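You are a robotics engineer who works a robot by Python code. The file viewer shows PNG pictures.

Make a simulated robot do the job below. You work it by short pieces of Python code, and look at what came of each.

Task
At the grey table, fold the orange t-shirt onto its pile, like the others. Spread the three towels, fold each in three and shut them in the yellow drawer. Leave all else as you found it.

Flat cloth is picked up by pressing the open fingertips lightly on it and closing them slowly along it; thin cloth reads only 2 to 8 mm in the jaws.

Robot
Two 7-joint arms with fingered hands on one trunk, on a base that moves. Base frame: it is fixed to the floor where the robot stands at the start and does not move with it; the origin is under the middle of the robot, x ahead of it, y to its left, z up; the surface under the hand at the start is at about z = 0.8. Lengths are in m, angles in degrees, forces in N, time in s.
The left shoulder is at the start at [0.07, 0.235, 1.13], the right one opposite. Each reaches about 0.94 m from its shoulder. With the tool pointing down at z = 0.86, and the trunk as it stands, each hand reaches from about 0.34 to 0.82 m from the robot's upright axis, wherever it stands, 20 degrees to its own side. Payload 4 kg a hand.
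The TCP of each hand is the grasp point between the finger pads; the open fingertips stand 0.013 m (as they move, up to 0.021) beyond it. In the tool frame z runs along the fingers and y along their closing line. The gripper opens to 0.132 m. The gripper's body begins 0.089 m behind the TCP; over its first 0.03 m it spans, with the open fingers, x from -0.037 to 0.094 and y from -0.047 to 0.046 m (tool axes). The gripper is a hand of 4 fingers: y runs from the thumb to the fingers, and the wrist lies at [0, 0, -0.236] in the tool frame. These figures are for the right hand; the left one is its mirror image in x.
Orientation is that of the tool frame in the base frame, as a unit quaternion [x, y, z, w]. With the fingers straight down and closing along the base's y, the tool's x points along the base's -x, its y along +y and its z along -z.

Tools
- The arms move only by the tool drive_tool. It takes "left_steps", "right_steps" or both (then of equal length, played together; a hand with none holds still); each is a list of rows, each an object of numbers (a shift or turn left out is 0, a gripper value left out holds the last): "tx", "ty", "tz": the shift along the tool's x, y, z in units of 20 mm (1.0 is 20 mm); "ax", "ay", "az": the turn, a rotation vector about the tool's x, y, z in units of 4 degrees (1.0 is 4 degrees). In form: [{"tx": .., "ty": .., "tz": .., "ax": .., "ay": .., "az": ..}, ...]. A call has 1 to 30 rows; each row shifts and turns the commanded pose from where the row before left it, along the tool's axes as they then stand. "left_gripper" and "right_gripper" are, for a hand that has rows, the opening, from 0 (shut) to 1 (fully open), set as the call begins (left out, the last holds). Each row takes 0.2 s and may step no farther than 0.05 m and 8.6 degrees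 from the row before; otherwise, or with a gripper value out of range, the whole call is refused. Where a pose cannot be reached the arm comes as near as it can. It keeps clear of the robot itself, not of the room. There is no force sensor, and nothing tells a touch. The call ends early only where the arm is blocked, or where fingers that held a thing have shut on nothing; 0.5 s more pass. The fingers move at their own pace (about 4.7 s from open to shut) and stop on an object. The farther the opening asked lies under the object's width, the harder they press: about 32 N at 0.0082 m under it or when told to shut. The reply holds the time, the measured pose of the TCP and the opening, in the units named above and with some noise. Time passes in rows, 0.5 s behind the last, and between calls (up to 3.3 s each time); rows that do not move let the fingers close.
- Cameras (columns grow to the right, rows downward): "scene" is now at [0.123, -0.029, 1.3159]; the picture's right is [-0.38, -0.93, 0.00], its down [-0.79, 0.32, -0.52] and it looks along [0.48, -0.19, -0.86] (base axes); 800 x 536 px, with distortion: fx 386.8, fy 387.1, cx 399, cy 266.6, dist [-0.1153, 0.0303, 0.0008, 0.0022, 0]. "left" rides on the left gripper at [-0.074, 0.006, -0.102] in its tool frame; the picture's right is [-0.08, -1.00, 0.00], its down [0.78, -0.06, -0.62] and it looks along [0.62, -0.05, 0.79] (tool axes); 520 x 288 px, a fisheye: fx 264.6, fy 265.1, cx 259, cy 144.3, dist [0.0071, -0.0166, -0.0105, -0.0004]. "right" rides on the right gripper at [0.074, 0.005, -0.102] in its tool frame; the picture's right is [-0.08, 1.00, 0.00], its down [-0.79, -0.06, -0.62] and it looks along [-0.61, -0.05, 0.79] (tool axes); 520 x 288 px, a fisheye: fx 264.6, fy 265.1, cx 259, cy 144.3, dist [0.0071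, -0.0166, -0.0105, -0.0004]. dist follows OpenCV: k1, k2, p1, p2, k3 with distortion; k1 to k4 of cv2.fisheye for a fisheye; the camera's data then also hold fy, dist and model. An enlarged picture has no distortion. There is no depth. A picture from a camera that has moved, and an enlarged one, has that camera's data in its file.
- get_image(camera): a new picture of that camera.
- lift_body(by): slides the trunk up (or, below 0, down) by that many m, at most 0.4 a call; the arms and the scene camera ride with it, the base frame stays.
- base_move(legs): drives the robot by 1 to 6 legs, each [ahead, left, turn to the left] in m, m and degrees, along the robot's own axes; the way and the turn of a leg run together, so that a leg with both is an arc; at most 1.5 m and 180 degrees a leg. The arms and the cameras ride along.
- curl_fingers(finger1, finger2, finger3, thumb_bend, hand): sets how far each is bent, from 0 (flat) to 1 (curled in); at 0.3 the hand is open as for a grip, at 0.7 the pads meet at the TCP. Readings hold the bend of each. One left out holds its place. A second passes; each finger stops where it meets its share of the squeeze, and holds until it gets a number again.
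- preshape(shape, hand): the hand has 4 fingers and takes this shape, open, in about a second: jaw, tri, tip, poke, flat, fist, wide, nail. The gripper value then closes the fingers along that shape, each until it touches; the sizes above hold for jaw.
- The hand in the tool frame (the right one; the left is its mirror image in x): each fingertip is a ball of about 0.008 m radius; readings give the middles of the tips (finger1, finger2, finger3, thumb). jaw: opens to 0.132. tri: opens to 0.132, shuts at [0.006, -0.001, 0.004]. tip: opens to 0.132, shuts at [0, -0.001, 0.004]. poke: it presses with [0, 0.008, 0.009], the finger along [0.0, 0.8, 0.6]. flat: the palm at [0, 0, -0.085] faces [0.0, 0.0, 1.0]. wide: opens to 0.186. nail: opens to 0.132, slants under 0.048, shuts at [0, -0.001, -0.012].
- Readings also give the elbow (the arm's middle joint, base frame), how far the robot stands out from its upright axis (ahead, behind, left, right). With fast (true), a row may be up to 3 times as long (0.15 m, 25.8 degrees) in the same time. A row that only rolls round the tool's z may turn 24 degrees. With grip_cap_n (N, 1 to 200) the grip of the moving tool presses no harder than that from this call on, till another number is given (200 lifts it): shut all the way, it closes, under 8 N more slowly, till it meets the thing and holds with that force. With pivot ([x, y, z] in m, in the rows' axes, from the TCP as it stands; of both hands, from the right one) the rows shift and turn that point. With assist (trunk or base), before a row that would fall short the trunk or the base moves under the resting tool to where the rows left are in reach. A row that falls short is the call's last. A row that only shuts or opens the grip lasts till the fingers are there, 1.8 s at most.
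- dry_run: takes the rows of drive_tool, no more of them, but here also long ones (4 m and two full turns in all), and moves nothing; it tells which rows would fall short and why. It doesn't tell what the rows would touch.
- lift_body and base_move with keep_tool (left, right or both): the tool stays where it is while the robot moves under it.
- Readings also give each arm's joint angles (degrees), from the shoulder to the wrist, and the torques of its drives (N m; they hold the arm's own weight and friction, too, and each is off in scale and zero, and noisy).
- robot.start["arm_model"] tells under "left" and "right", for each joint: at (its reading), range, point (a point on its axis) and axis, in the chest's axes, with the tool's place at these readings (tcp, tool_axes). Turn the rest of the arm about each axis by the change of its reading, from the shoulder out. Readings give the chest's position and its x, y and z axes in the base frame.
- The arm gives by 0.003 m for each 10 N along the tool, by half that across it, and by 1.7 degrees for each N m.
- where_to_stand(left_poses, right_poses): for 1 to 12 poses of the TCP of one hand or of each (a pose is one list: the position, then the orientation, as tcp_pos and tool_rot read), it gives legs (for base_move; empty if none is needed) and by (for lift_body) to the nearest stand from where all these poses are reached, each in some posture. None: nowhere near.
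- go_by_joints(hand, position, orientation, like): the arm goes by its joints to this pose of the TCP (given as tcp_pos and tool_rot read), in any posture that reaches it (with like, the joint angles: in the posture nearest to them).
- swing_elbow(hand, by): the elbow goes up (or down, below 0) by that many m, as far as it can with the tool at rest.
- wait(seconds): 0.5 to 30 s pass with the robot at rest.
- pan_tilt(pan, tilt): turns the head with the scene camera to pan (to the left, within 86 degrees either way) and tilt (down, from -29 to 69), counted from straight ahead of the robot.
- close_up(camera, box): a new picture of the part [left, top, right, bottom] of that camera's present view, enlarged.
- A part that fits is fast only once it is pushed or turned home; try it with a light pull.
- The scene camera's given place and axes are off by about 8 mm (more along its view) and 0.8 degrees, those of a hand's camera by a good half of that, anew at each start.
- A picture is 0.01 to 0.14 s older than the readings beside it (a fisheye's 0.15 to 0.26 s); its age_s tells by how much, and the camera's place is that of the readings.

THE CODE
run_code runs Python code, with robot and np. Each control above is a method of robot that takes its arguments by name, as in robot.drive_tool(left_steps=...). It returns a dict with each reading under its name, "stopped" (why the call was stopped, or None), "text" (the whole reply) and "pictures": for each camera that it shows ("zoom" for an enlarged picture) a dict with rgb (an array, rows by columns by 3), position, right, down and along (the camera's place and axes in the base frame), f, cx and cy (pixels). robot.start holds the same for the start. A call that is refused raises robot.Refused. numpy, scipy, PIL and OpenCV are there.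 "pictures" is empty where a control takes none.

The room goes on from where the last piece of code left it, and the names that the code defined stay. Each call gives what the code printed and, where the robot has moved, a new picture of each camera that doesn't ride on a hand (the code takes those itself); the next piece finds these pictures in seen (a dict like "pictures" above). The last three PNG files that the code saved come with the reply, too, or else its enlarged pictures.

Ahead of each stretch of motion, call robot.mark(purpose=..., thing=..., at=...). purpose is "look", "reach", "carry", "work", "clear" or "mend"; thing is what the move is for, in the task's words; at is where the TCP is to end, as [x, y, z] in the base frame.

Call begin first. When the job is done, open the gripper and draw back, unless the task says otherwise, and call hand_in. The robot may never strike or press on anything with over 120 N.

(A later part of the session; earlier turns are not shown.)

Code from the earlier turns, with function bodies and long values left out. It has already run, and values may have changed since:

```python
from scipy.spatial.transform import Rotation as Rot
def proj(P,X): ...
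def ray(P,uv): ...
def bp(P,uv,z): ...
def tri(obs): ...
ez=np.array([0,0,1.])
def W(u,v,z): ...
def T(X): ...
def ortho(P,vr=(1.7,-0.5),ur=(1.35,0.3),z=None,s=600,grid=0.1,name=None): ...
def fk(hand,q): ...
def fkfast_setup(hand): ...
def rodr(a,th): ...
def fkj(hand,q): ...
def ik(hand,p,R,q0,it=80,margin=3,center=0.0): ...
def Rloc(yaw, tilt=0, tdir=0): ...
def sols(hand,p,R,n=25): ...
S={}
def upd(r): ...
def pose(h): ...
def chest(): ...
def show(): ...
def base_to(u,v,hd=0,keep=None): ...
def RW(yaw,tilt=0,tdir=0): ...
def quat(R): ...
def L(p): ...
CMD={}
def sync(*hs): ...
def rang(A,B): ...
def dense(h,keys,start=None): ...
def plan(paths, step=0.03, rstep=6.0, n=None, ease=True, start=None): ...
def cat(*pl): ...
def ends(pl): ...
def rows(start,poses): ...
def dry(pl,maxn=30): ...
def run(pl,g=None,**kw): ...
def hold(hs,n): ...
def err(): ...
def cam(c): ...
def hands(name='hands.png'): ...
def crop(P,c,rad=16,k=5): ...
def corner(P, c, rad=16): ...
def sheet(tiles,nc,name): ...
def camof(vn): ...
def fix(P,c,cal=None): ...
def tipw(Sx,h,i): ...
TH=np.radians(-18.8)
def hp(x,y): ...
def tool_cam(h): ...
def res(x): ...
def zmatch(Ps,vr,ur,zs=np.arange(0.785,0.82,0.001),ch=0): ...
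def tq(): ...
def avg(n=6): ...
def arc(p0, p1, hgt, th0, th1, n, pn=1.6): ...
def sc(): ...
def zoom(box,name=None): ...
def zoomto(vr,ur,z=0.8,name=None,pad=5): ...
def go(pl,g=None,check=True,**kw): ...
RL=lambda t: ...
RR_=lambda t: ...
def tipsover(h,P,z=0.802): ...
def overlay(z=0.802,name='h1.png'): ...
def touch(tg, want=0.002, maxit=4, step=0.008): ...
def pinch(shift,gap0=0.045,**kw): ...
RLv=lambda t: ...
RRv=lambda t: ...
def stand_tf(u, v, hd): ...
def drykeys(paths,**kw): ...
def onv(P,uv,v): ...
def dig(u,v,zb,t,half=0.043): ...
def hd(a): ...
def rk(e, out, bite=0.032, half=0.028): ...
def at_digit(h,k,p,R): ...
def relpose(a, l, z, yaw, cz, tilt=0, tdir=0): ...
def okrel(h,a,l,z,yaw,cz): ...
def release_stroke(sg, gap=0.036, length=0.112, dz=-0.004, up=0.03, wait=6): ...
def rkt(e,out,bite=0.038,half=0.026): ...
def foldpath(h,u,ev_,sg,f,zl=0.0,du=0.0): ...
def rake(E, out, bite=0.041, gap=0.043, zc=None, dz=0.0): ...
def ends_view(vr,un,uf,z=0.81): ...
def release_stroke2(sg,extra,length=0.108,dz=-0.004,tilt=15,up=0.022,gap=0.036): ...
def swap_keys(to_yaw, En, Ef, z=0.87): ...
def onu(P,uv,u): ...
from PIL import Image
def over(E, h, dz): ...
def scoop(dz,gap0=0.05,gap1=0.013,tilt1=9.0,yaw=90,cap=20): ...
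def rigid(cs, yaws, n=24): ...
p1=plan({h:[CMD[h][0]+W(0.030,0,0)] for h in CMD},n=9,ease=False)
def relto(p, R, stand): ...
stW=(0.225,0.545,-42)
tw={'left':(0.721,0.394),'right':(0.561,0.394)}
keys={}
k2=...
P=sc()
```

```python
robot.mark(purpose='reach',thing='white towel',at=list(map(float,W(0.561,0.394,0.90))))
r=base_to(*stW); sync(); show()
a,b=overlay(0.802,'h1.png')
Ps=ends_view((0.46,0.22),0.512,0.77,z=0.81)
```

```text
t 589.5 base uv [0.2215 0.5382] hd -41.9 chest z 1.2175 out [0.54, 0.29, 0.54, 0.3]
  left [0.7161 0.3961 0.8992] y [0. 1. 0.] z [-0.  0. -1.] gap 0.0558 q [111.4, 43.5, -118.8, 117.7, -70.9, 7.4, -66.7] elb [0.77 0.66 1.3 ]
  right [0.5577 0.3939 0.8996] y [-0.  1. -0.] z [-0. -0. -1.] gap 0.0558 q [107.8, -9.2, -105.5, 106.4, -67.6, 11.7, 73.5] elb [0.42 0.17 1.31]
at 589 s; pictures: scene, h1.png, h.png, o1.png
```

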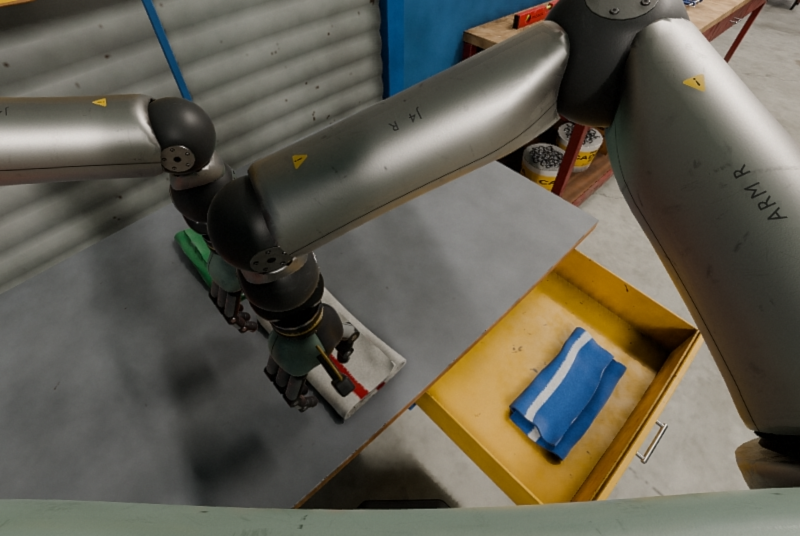

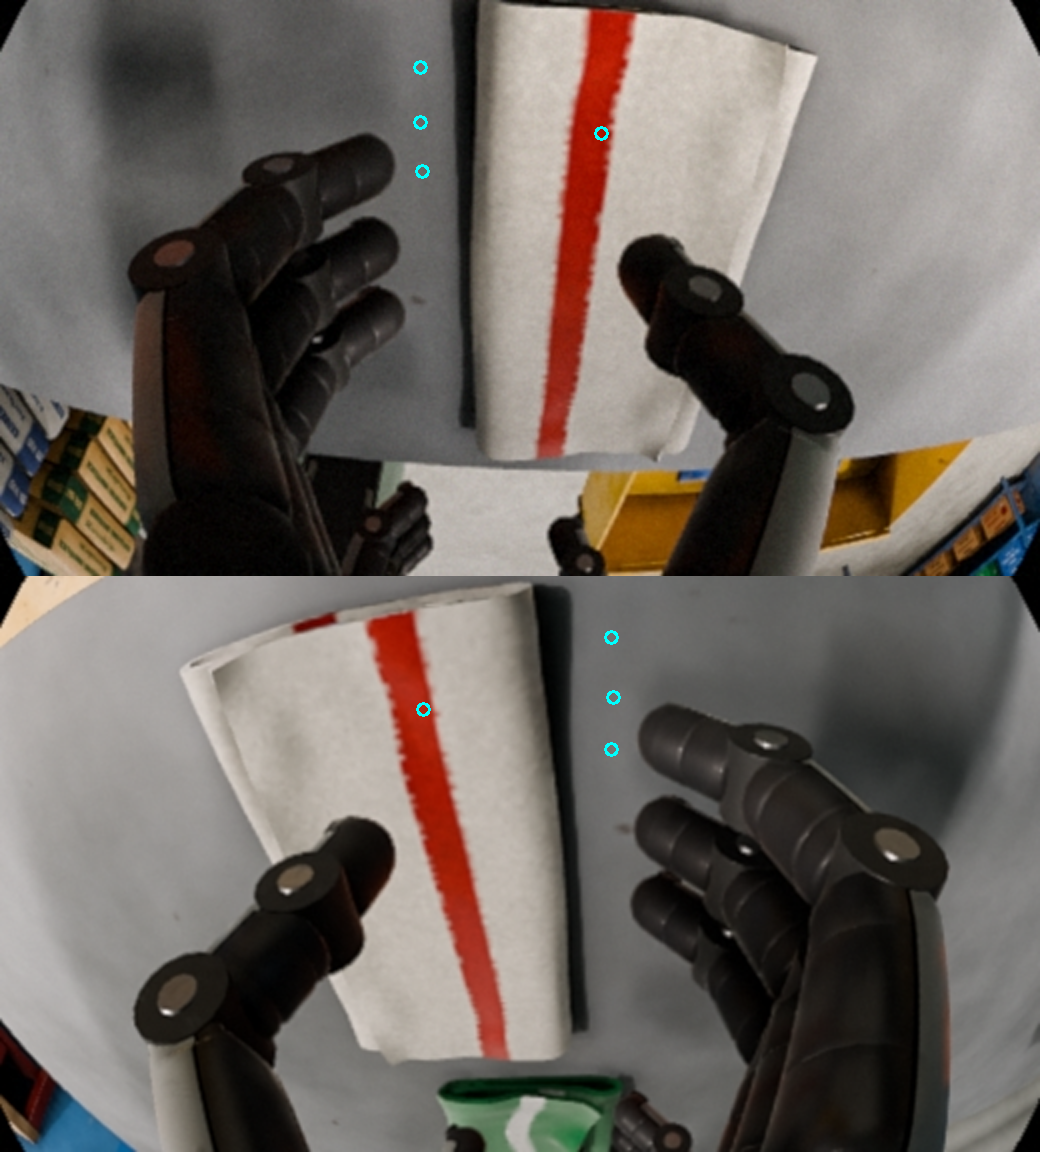

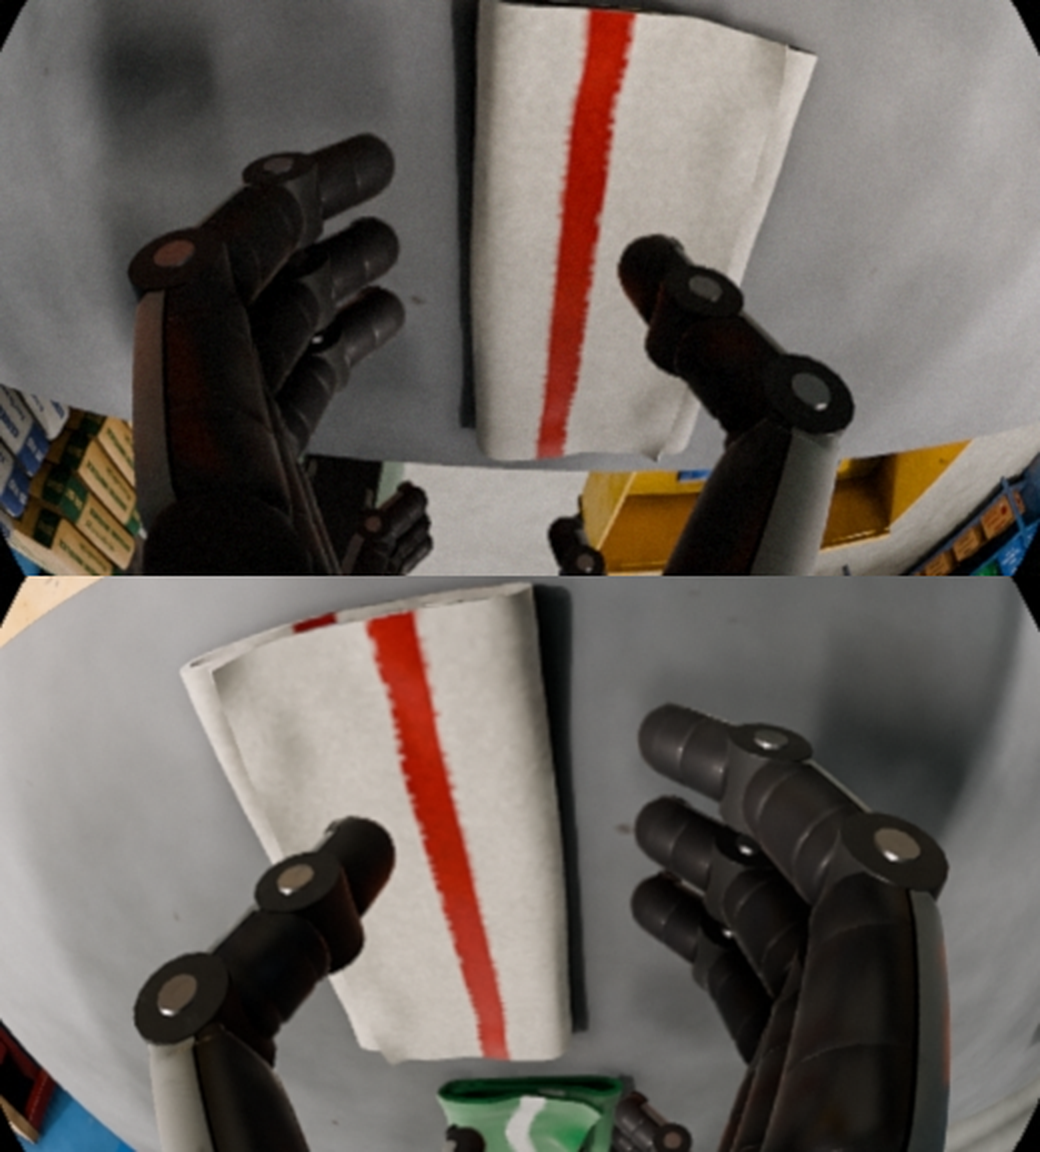

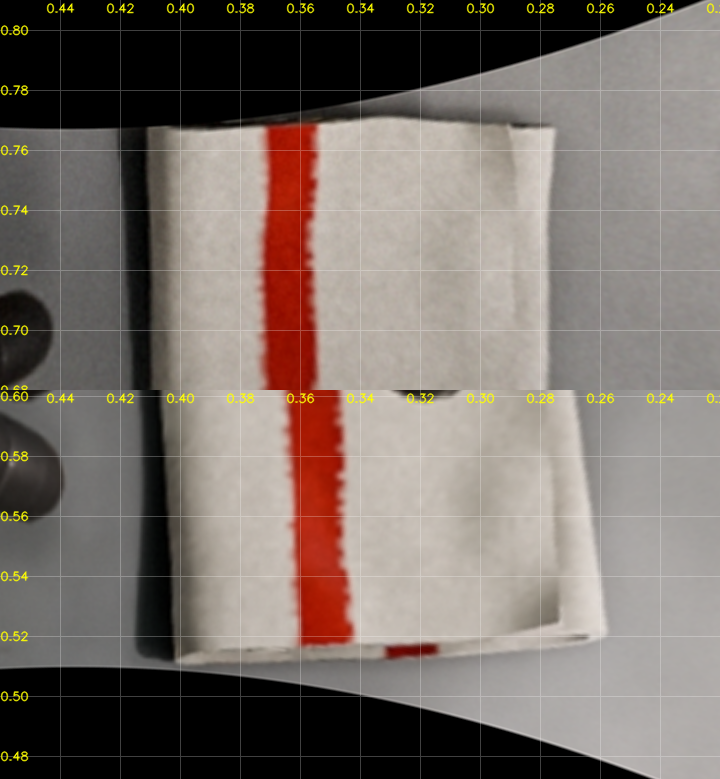

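```python
EW={'left':(0.722,0.410+0.004),'right':(0.562,0.404+0.004)}
R0=RW(90,4.3,270)
for h in EW: print(h,T(over(EW,h,0)),T(over(EW,h,0)+R0@np.array(S[h+'_fingertips'][3])))
robot.mark(purpose='reach',thing='white towel',at=list(map(float,over(EW,'right',0))))
go(plan({h:[(over(EW,h,0.012),R0)] for h in EW},step=0.02,ease=False))
touch({h:tuple(T(over(EW,h,0))) for h in EW},want=0.0022)
err()
a,b=overlay(0.802,'h1.png')
```

```text
left [0.7227 0.3958 0.812 ] [0.7229 0.3581 0.8129]
right [0.5615 0.3898 0.817 ] [0.5613 0.3524 0.8167]
  give {'left': (np.float64(2.3), np.float64(0.8143)), 'right': (np.float64(2.3), np.float64(0.8193))}
  err left [-0.1  0.4  2.3] 0.4 gap 0.0558 tips [[-0.0225, 0.0368, 0.0052], [0.0007, 0.0367, 0.0048], [0.0231, 0.0353, 0.0051], [0.0005, -0.0365, 0.0028]]
  err right [-0.6  0.5  2.3] 0.3 gap 0.0558 tips [[0.0233, 0.036, 0.0055], [-0.0005, 0.0367, 0.0048], [-0.0227, 0.0358, 0.0051], [0.0003, -0.0386, 0.0033]]
at 591 s; pictures: scene, h1.png
```

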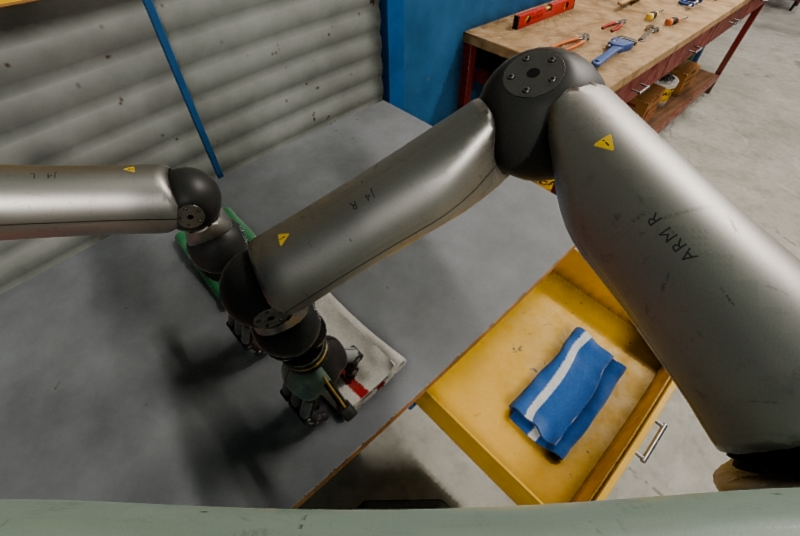

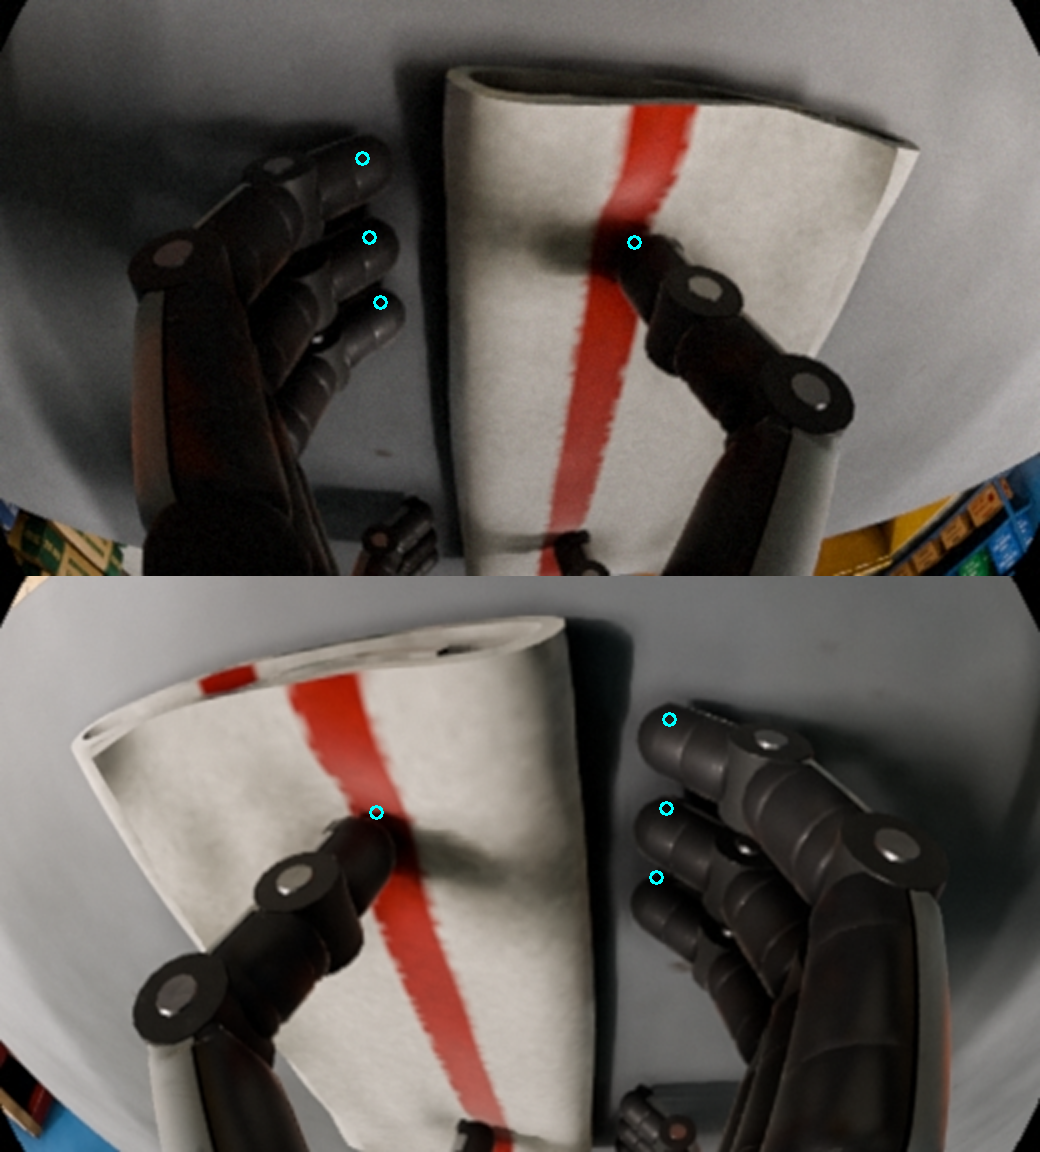

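```python
robot.mark(purpose='reach',thing='white towel',at=list(map(float,CMD['right'][0]+W(0,-0.021,0))))
scoop({'left':-0.0004,'right':-0.0004},gap0=0.0558)
err()
a,b=hands('h1.png')
```

```text
err left [-0.3  1.4  2.7] 0.2 gap 0.0074 tips [[-0.0227, 0.0037, 0.0065], [-0.0008, 0.012, 0.0048], [0.0235, 0.0051, 0.0066], [-0.0005, -0.0223, 0.0043]]
  err right [0.7 2.2 2.6] 0.1 gap 0.0047 tips [[0.0228, 0.0041, 0.0055], [0.0002, 0.0059, 0.0066], [-0.0231, 0.0044, 0.007], [0.0004, -0.0217, 0.0043]]
at 594 s; pictures: scene, h1.png
```

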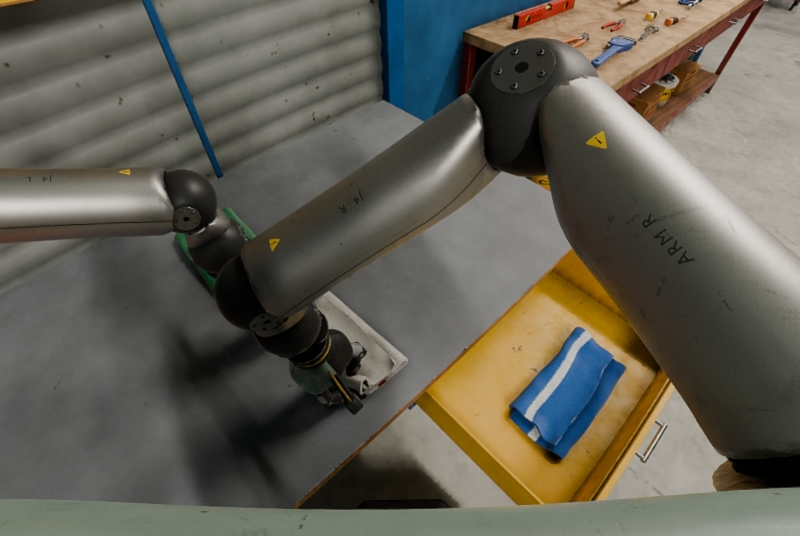

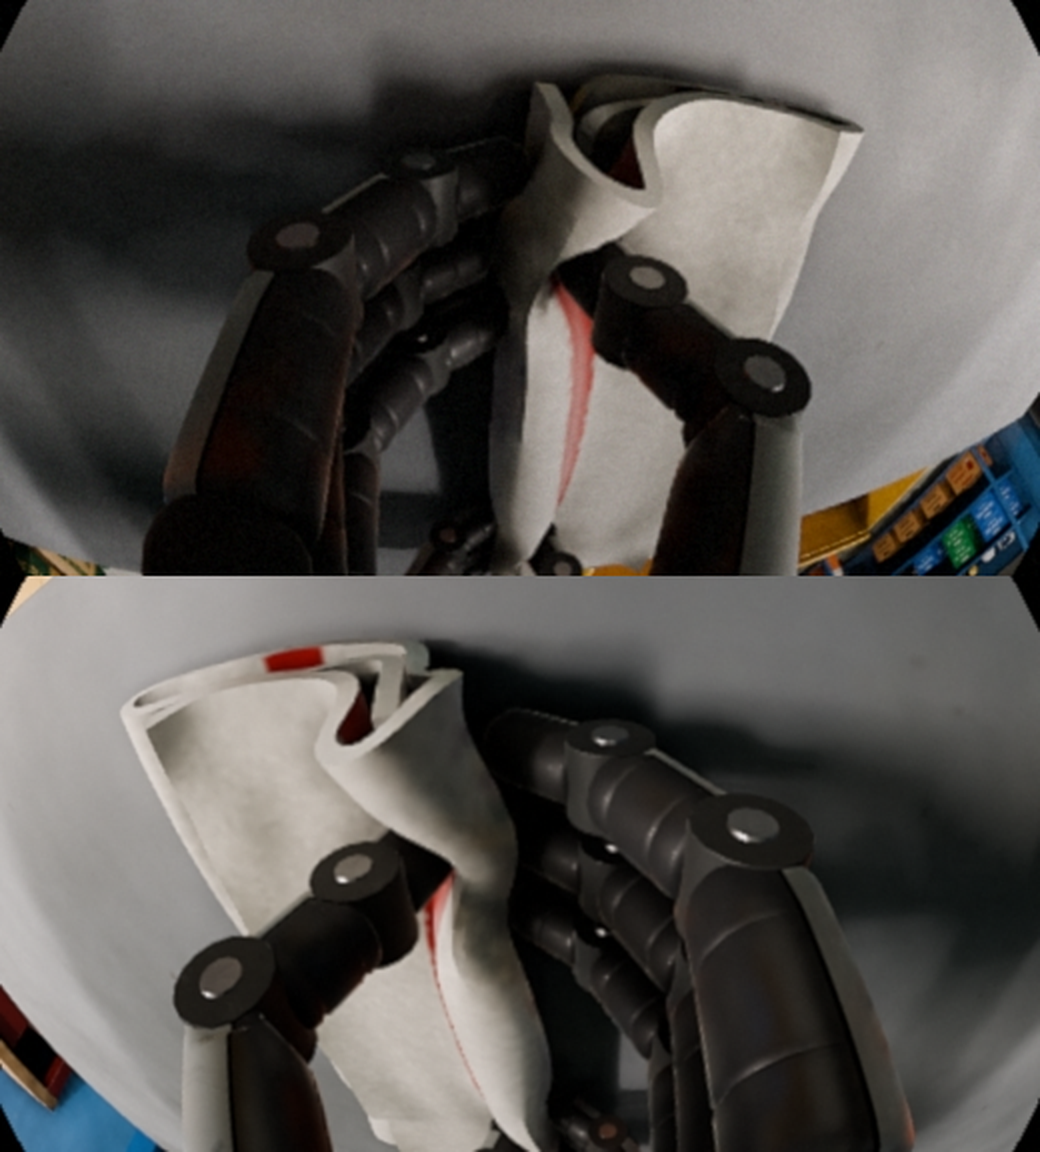

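```python
robot.mark(purpose='carry',thing='white towel',at=list(map(float,W(0.562,0.325,0.95))))
p1=plan({h:[CMD[h][0]+ez*0.006] for h in EW},n=2,ease=False)
p2=plan({h:[(CMD[h][0]+W(0,-0.008,0.045),RW(90,5,270)),(W(EW[h][0],0.325+(-0.002 if h=='right' else 0.002),0.945+(0.005 if h=='right' else 0)),RW(90))] for h in EW},step=0.02,start=ends(p1))
go(cat(p1,p2))
err()
a,b=hands('h1.png')
```

```text
err left [-0.6  1.1  0.4] 0.3 gap 0.0065 tips [[-0.0229, -0.001, 0.0026], [0.0005, 0.0094, 0.0056], [0.0223, 0.0027, 0.0038], [-0.0006, -0.0165, 0.0028]]
  err right [0.4 0.7 0.3] 0.4 gap 0.0053 tips [[0.0229, 0.0005, 0.0041], [0.0005, 0.0073, 0.0061], [-0.0226, -0.001, 0.004], [0.0001, -0.0198, 0.003]]
at 598 s; pictures: scene, h1.png
```

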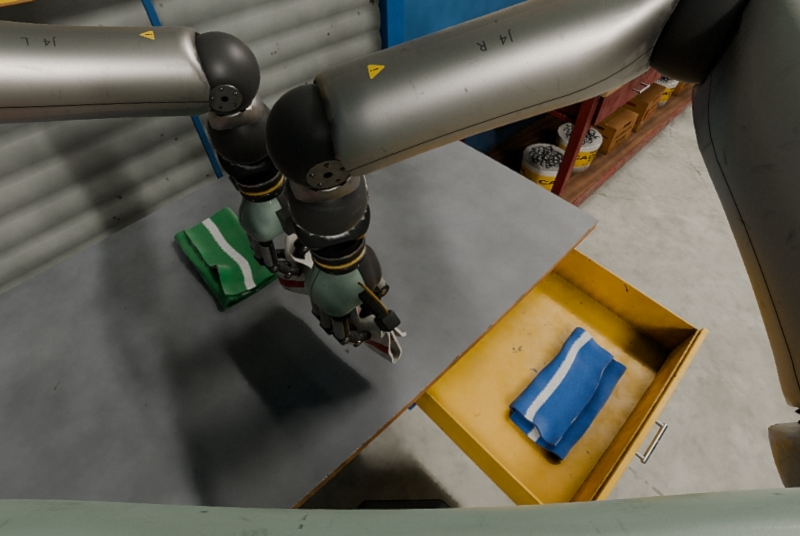

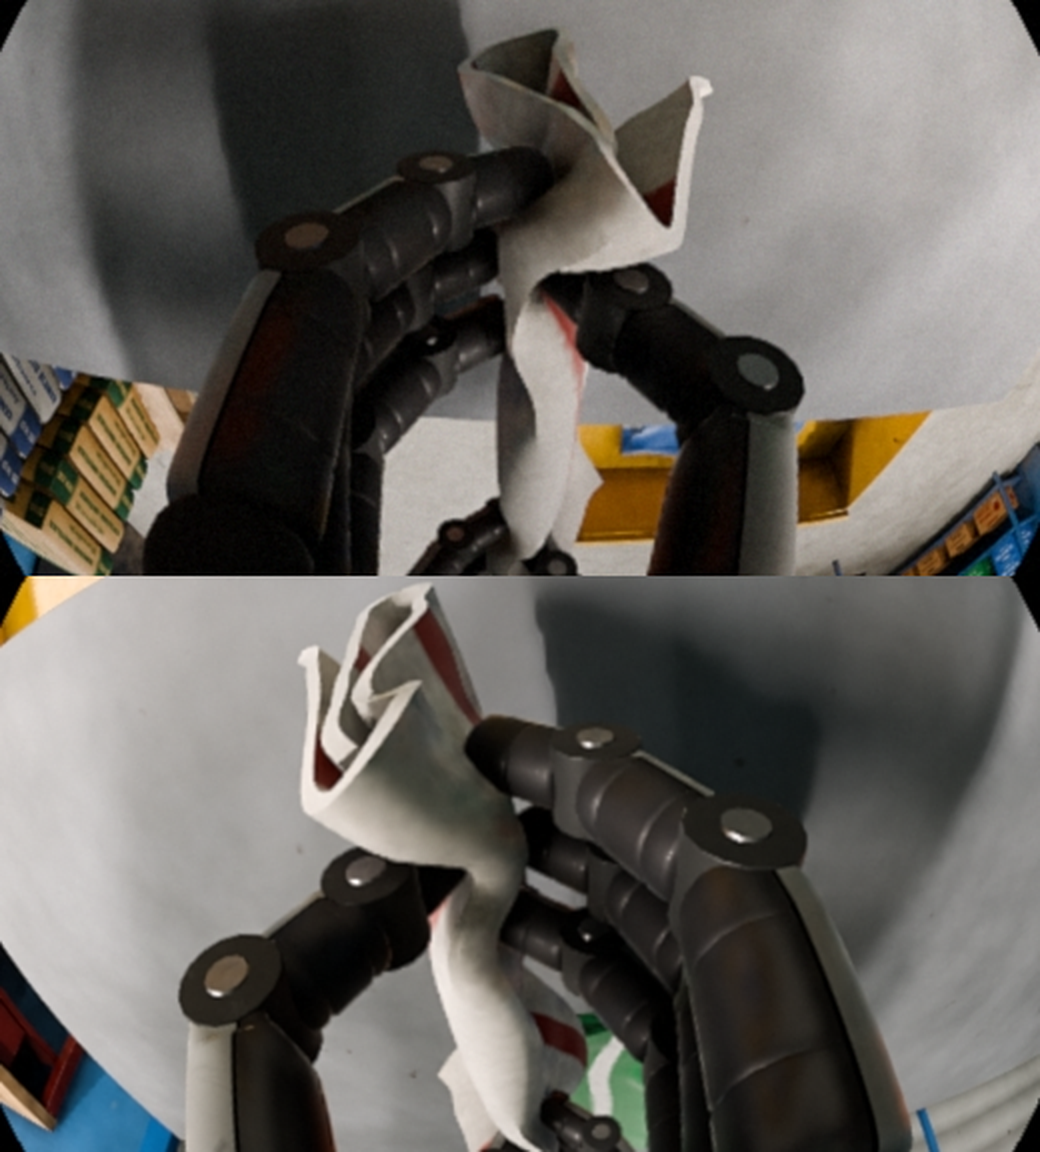

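```python
robot.mark(purpose='carry',thing='white towel',at=list(map(float,W(0.232,0.097,0.80))))
r=base_to(0.262,0.470,-90); sync(); show()
d=T(CMD['left'][0]-CMD['right'][0]); ang=np.degrees(np.arctan2(d[1],d[0])); print(ang,np.linalg.norm(d))
P=sc()
Image.fromarray(ortho(P,(0.30,-0.26),(0.50,0.10),0.665,s=2000,grid=0.05)).save('o1.png')
a,b=hands('h1.png')
```

```text
t 600.7 base uv [0.2616 0.4735] hd -89.8 chest z 1.2176 out [0.59, 0.29, 0.48, 0.3]
  left [ 0.4363 -0.0412  0.9453] y [ 0.74  0.67 -0.  ] z [-0.01 -0.   -1.  ] gap 0.0059 q [116.2, 32.8, -118.6, 107.2, -70.2, 16.6, -66.2] elb [0.66 0.12 1.34]
  right [0.3272 0.0744 0.9502] y [ 0.74  0.67 -0.  ] z [ 0. -0. -1.] gap 0.005 q [113.5, 1.2, -104.8, 108.6, -68.9, 17.3, 65.5] elb [0.05 0.08 1.35]
-46.666548604596194 0.15902568974854348
at 601 s; pictures: scene, o1.png, h1.png
```

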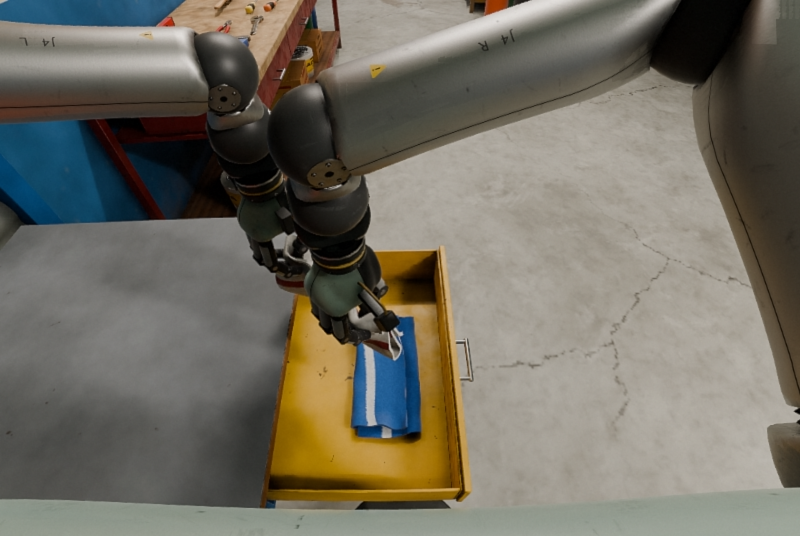

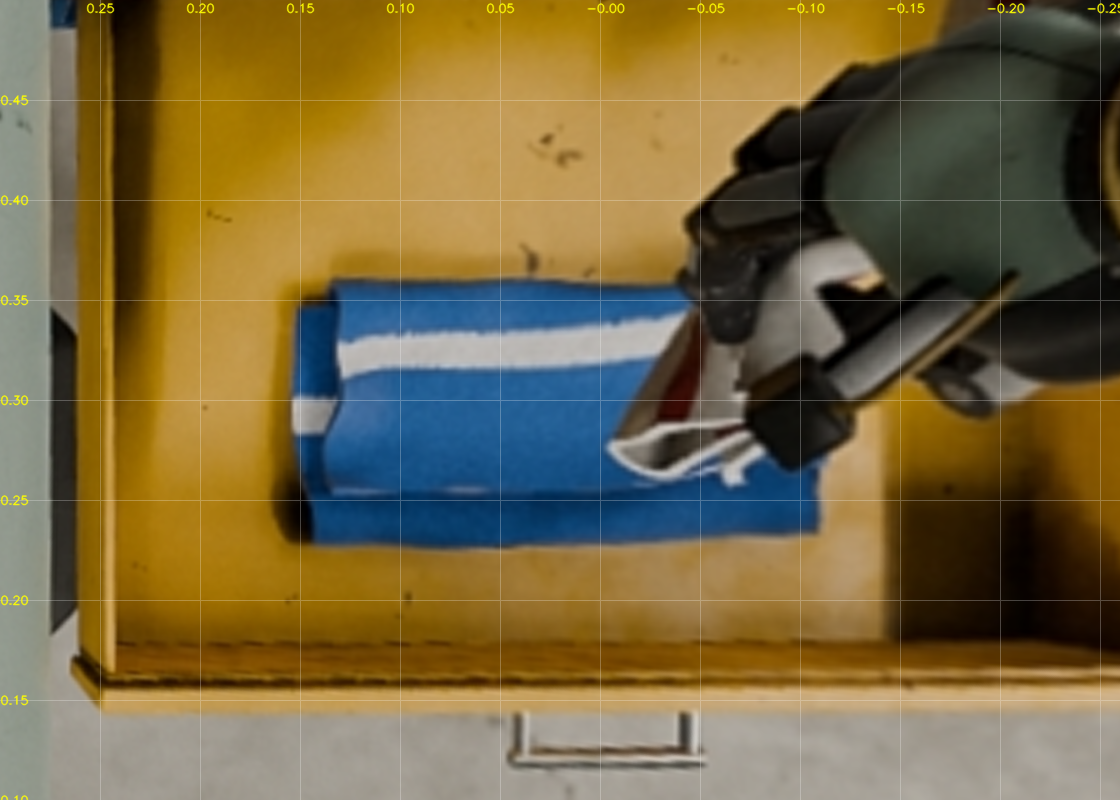

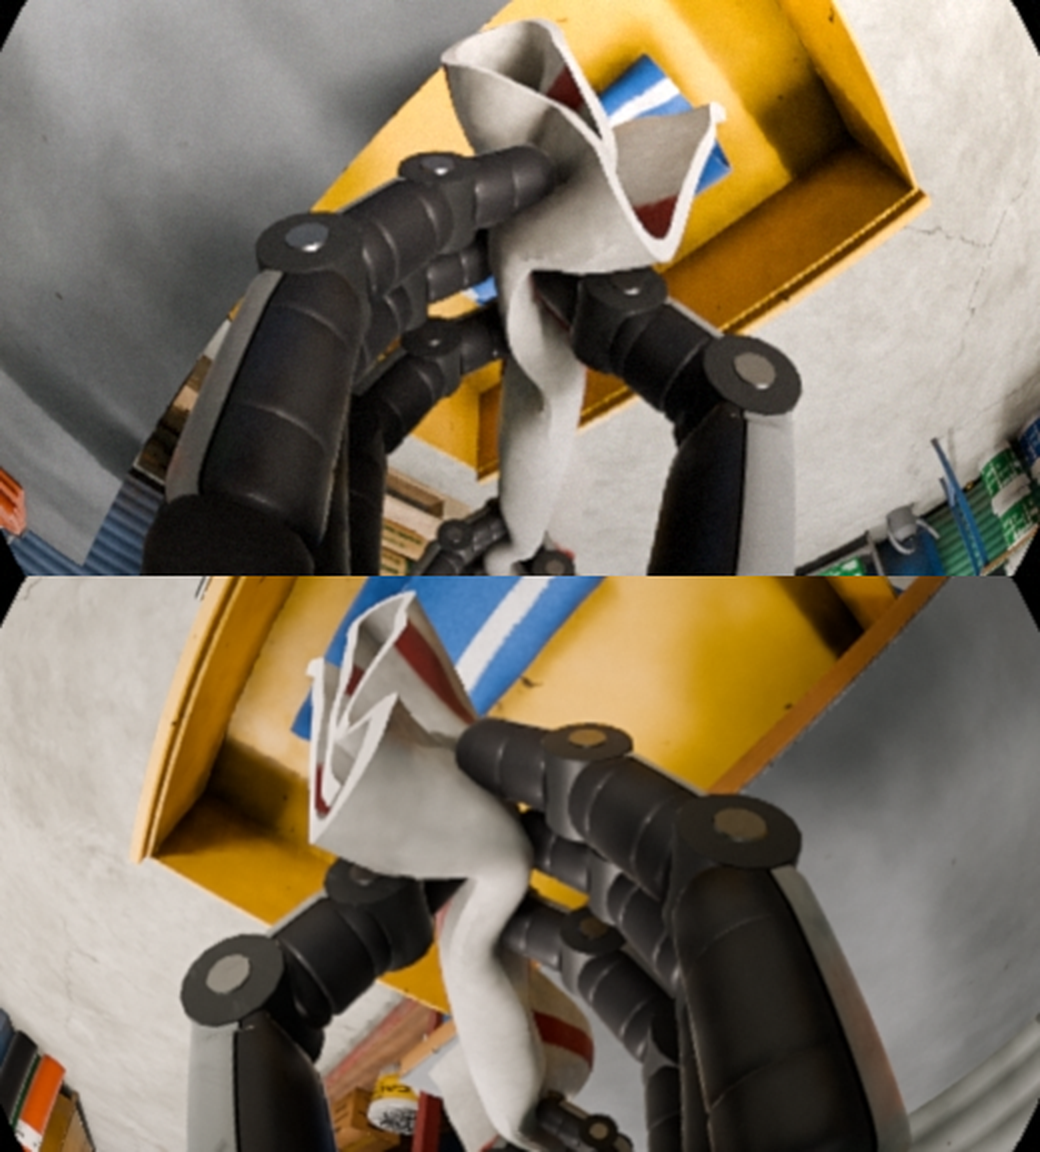

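```python
Y=-90-ang
K=rigid([(0.30,0.017,0.925),(0.243,0.017,0.87),(0.233,0.017,0.80),(0.238,0.017,0.773),(0.266,0.017,0.750),(0.301,0.017,0.725),(0.324,0.017,0.698)],[Y*0.7,Y,Y,Y,Y,Y,Y],n=48)
i=min(range(48),key=lambda i:abs((K['left'][i][0][2]+K['right'][i][0][2])/2-0.80))
p1=plan({h:K[h][:i+1] for h in K},step=0.025)
go(p1); err()
a,b=hands('h1.png')
```

```text
err left [-1.2  0.5 -0.7] 0.2 gap 0.0059 tips [[-0.0235, -0.002, 0.0035], [0.0002, 0.0097, 0.0053], [0.0229, 0.0001, 0.0027], [0.0005, -0.0148, 0.0018]]
  err right [-1.8 -0.1 -0.7] 0.3 gap 0.0047 tips [[0.0237, -0.0018, 0.0029], [0.0005, 0.0073, 0.0061], [-0.0226, -0.001, 0.004], [-0.0002, -0.0166, 0.0027]]
at 604 s; pictures: scene, h1.png
```

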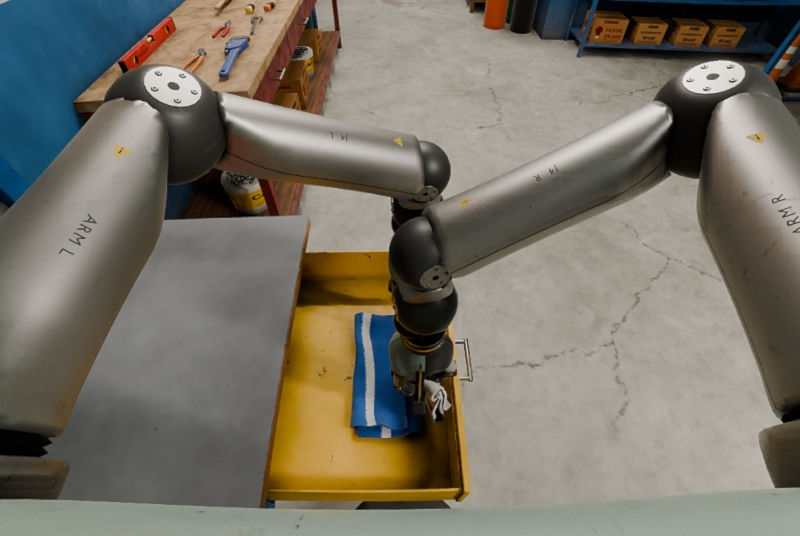

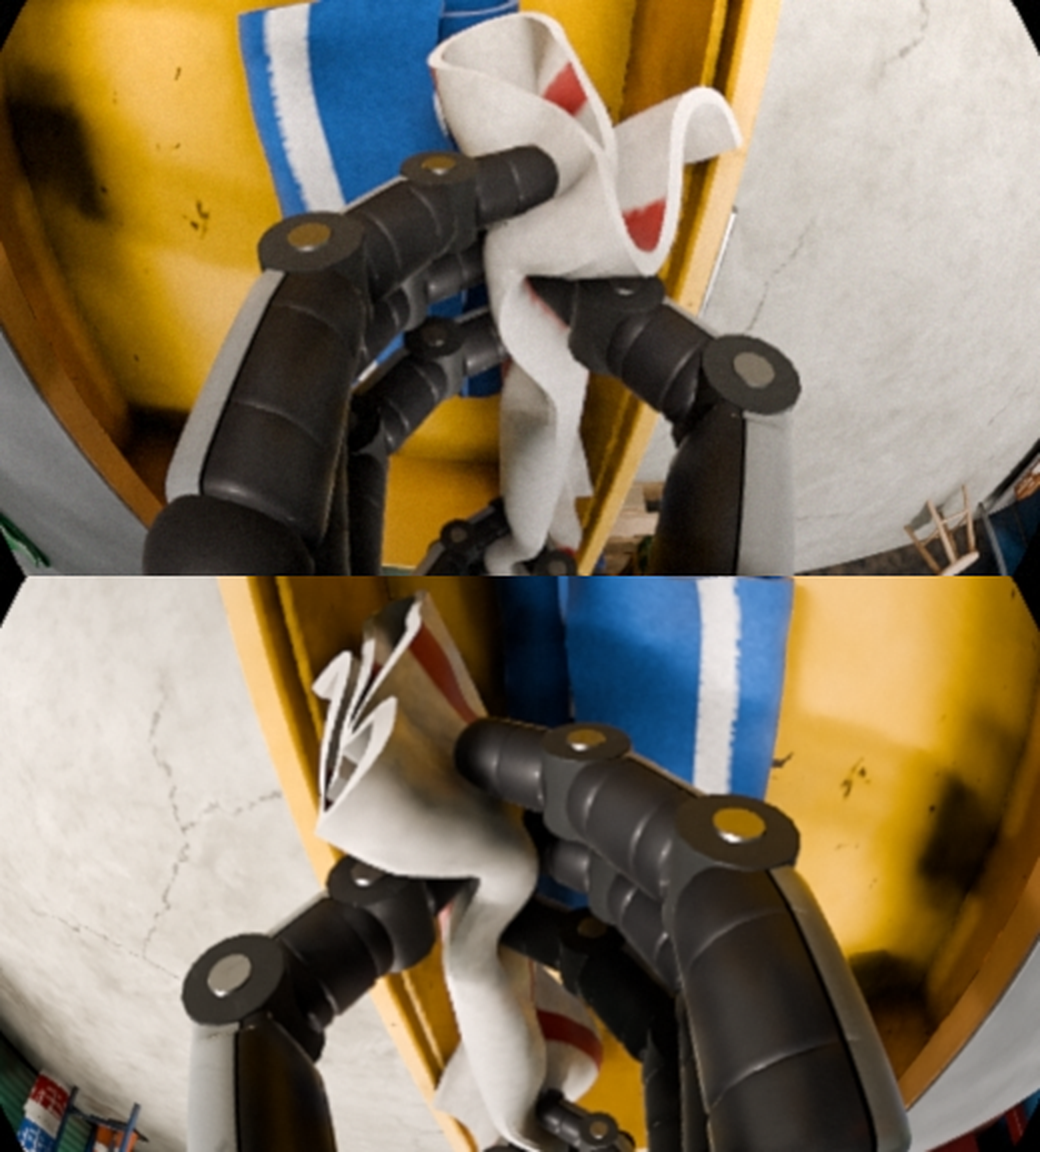

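```python
robot.mark(purpose='carry',thing='white towel',at=list(map(float,W(0.333,0.097,0.70))))
print(T((CMD['left'][0]+CMD['right'][0])/2))
K=rigid([(0.250,0.017,0.783),(0.268,0.017,0.760),(0.305,0.017,0.729),(0.331,0.017,0.698)],[0,0,0,0])
go(plan(K,step=0.014))
err()
a,b=hands('h1.png')
zoomto((0.27,-0.23),(0.15,0.47),0.70,'z.png')
```

```text
[0.233  0.017  0.8037]
  err left [-0.3  0.6  0.3] 0.3 gap 0.0059 tips [[-0.0235, -0.002, 0.0035], [0.0002, 0.0097, 0.0053], [0.0229, 0.0001, 0.0027], [0.0005, -0.0148, 0.0018]]
  err right [-0.2 -0.1 -0.1] 0.3 gap 0.0047 tips [[0.0237, -0.0018, 0.0029], [0.0005, 0.0073, 0.0061], [-0.0226, -0.001, 0.004], [-0.0002, -0.0166, 0.0027]]
at 607 s; pictures: scene, h1.png, z.png
```

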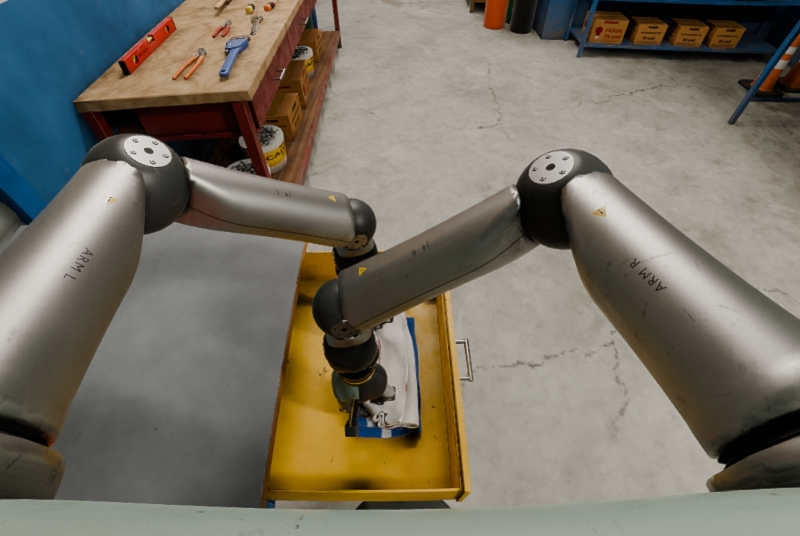

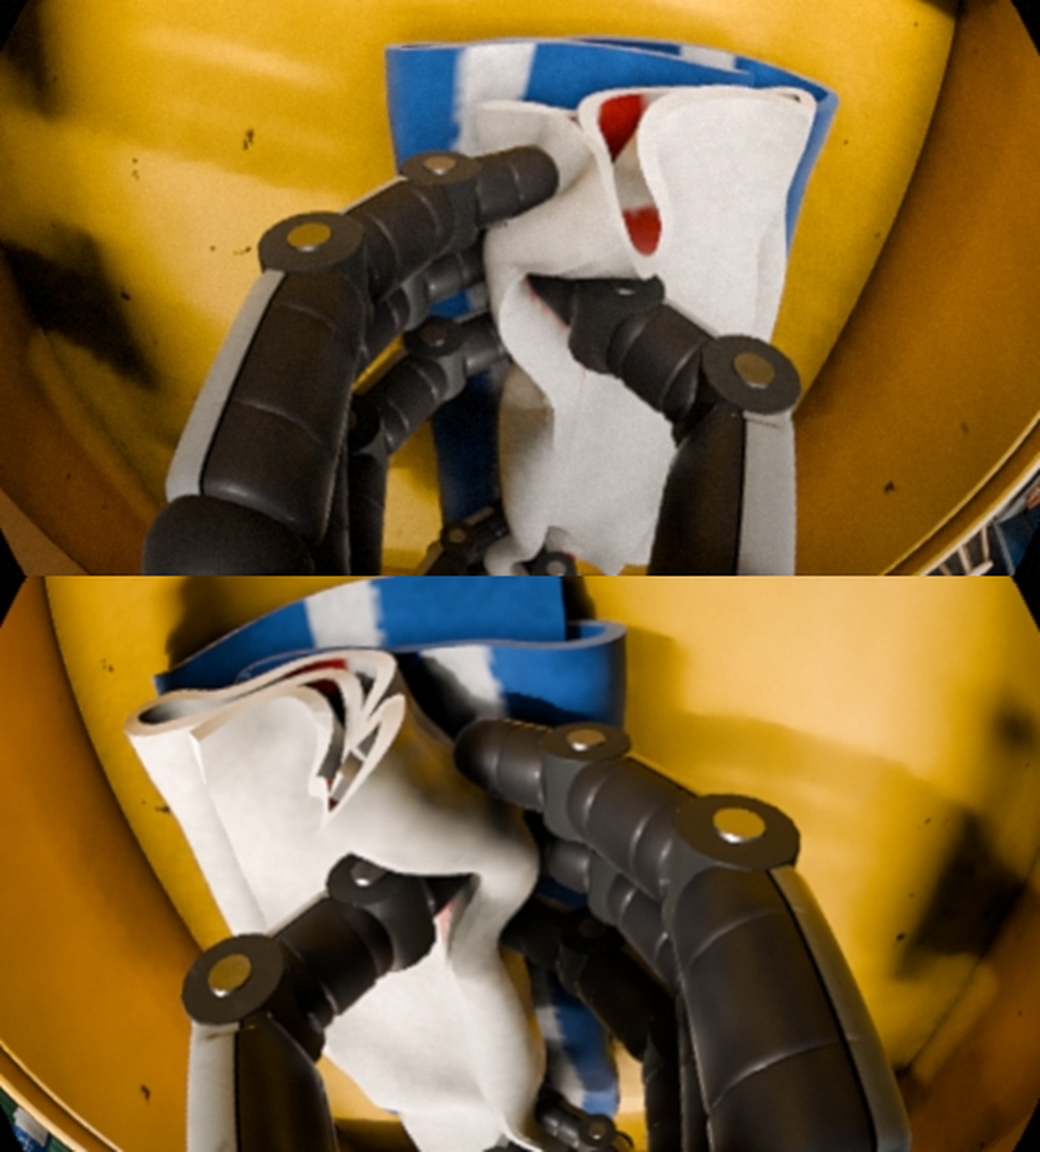

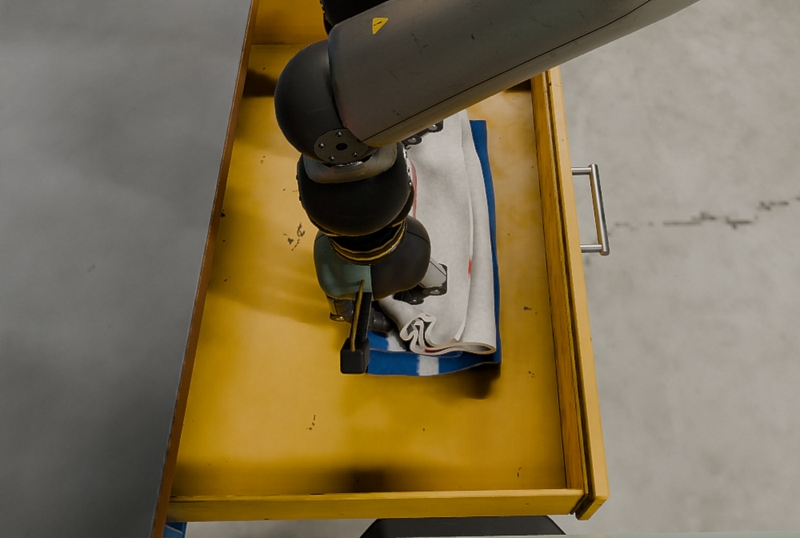

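```python
robot.mark(purpose='clear',thing='white towel',at=list(map(float,W(0.362,0.097,0.70))))
p1=plan({h:[CMD[h][0]+W(0.031,0,0)] for h in CMD},n=9,ease=False)
go(p1,g={'left':0.056,'right':0.056})
err()
a,b=hands('h1.png')
```

```text
err left [-0.6  0.6  0.2] 0.2 gap 0.0561 tips [[-0.0229, 0.0357, 0.006], [0.0, 0.0351, 0.0057], [0.0231, 0.0366, 0.0051], [-0.0001, -0.038, 0.0039]]
  err right [-0.4  0.9  0.3] 0.1 gap 0.0561 tips [[0.0235, 0.0362, 0.0049], [0.0003, 0.0363, 0.0048], [-0.0219, 0.0358, 0.0052], [-0.0001, -0.0387, 0.0047]]
at 609 s; pictures: scene, h1.png
```

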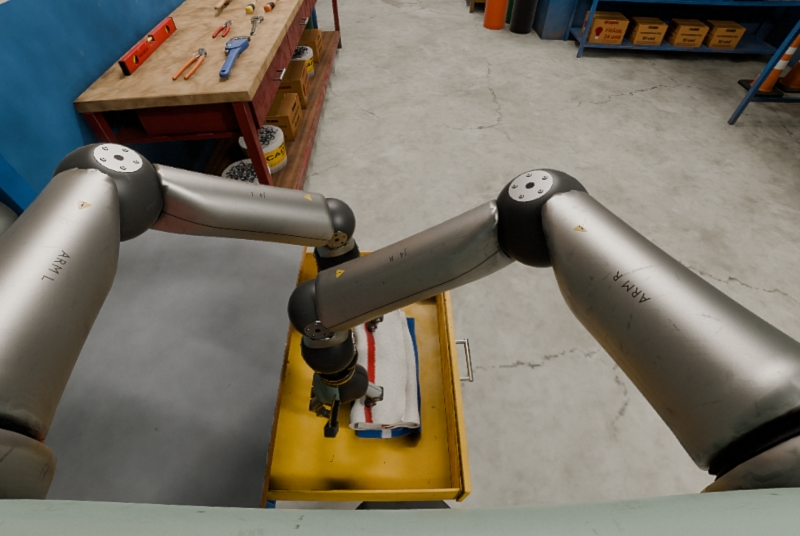

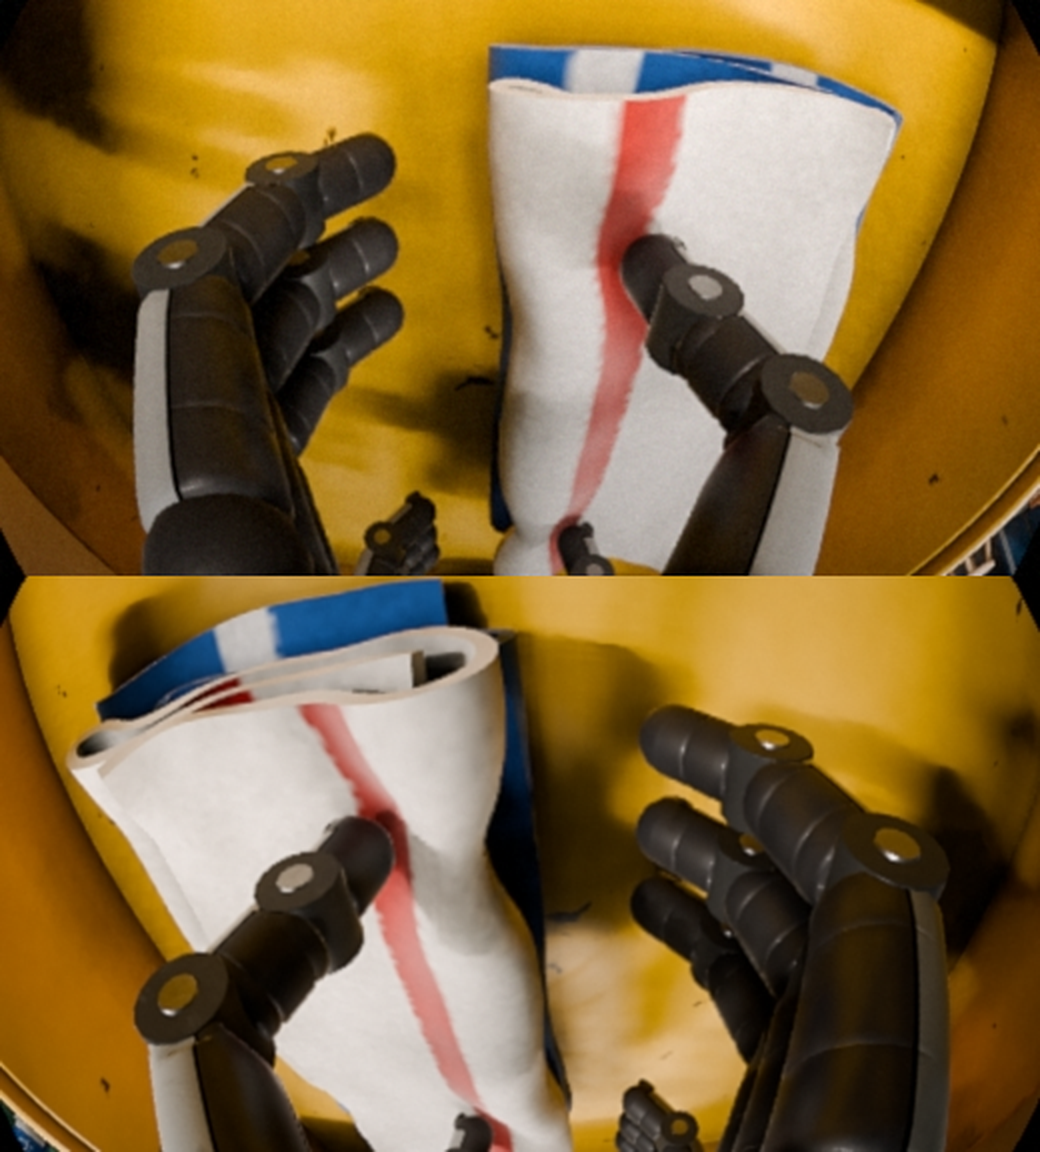

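```python
stG=(0.40,0.51,-24)
tg={'left':(1.037,0.428),'right':(0.877,0.428)}
keys={}
for h in tg:
    p,R=relto((*tg[h],0.90),RW(90),stG); print(h,T(p),T(R[:,1]))
    keys[h]=[(CMD[h][0]+W(-0.002,0,0.05),CMD[h][1]),(CMD[h][0]+W(-0.004,-0.01,0.14),CMD[h][1]),(p,R)]
print(drykeys(keys))
k2={h:keys[h]+[relto((*tg[h],0.812),RW(90,5.5,270),stG),relto((tg[h][0],tg[h][1]-0.025,0.812),RW(90,9,270),stG),relto((tg[h][0],tg[h][1]-0.06,0.95),RW(90),stG)] for h in keys}
print(drykeys(k2))
```

```text
left [ 0.448  -0.1411  0.9   ] [0.9121 0.4099 0.    ]
right [0.3824 0.0048 0.9   ] [0.9121 0.4099 0.    ]
every row is in reach
every row is in reach
at 609 s; pictures: scene
```

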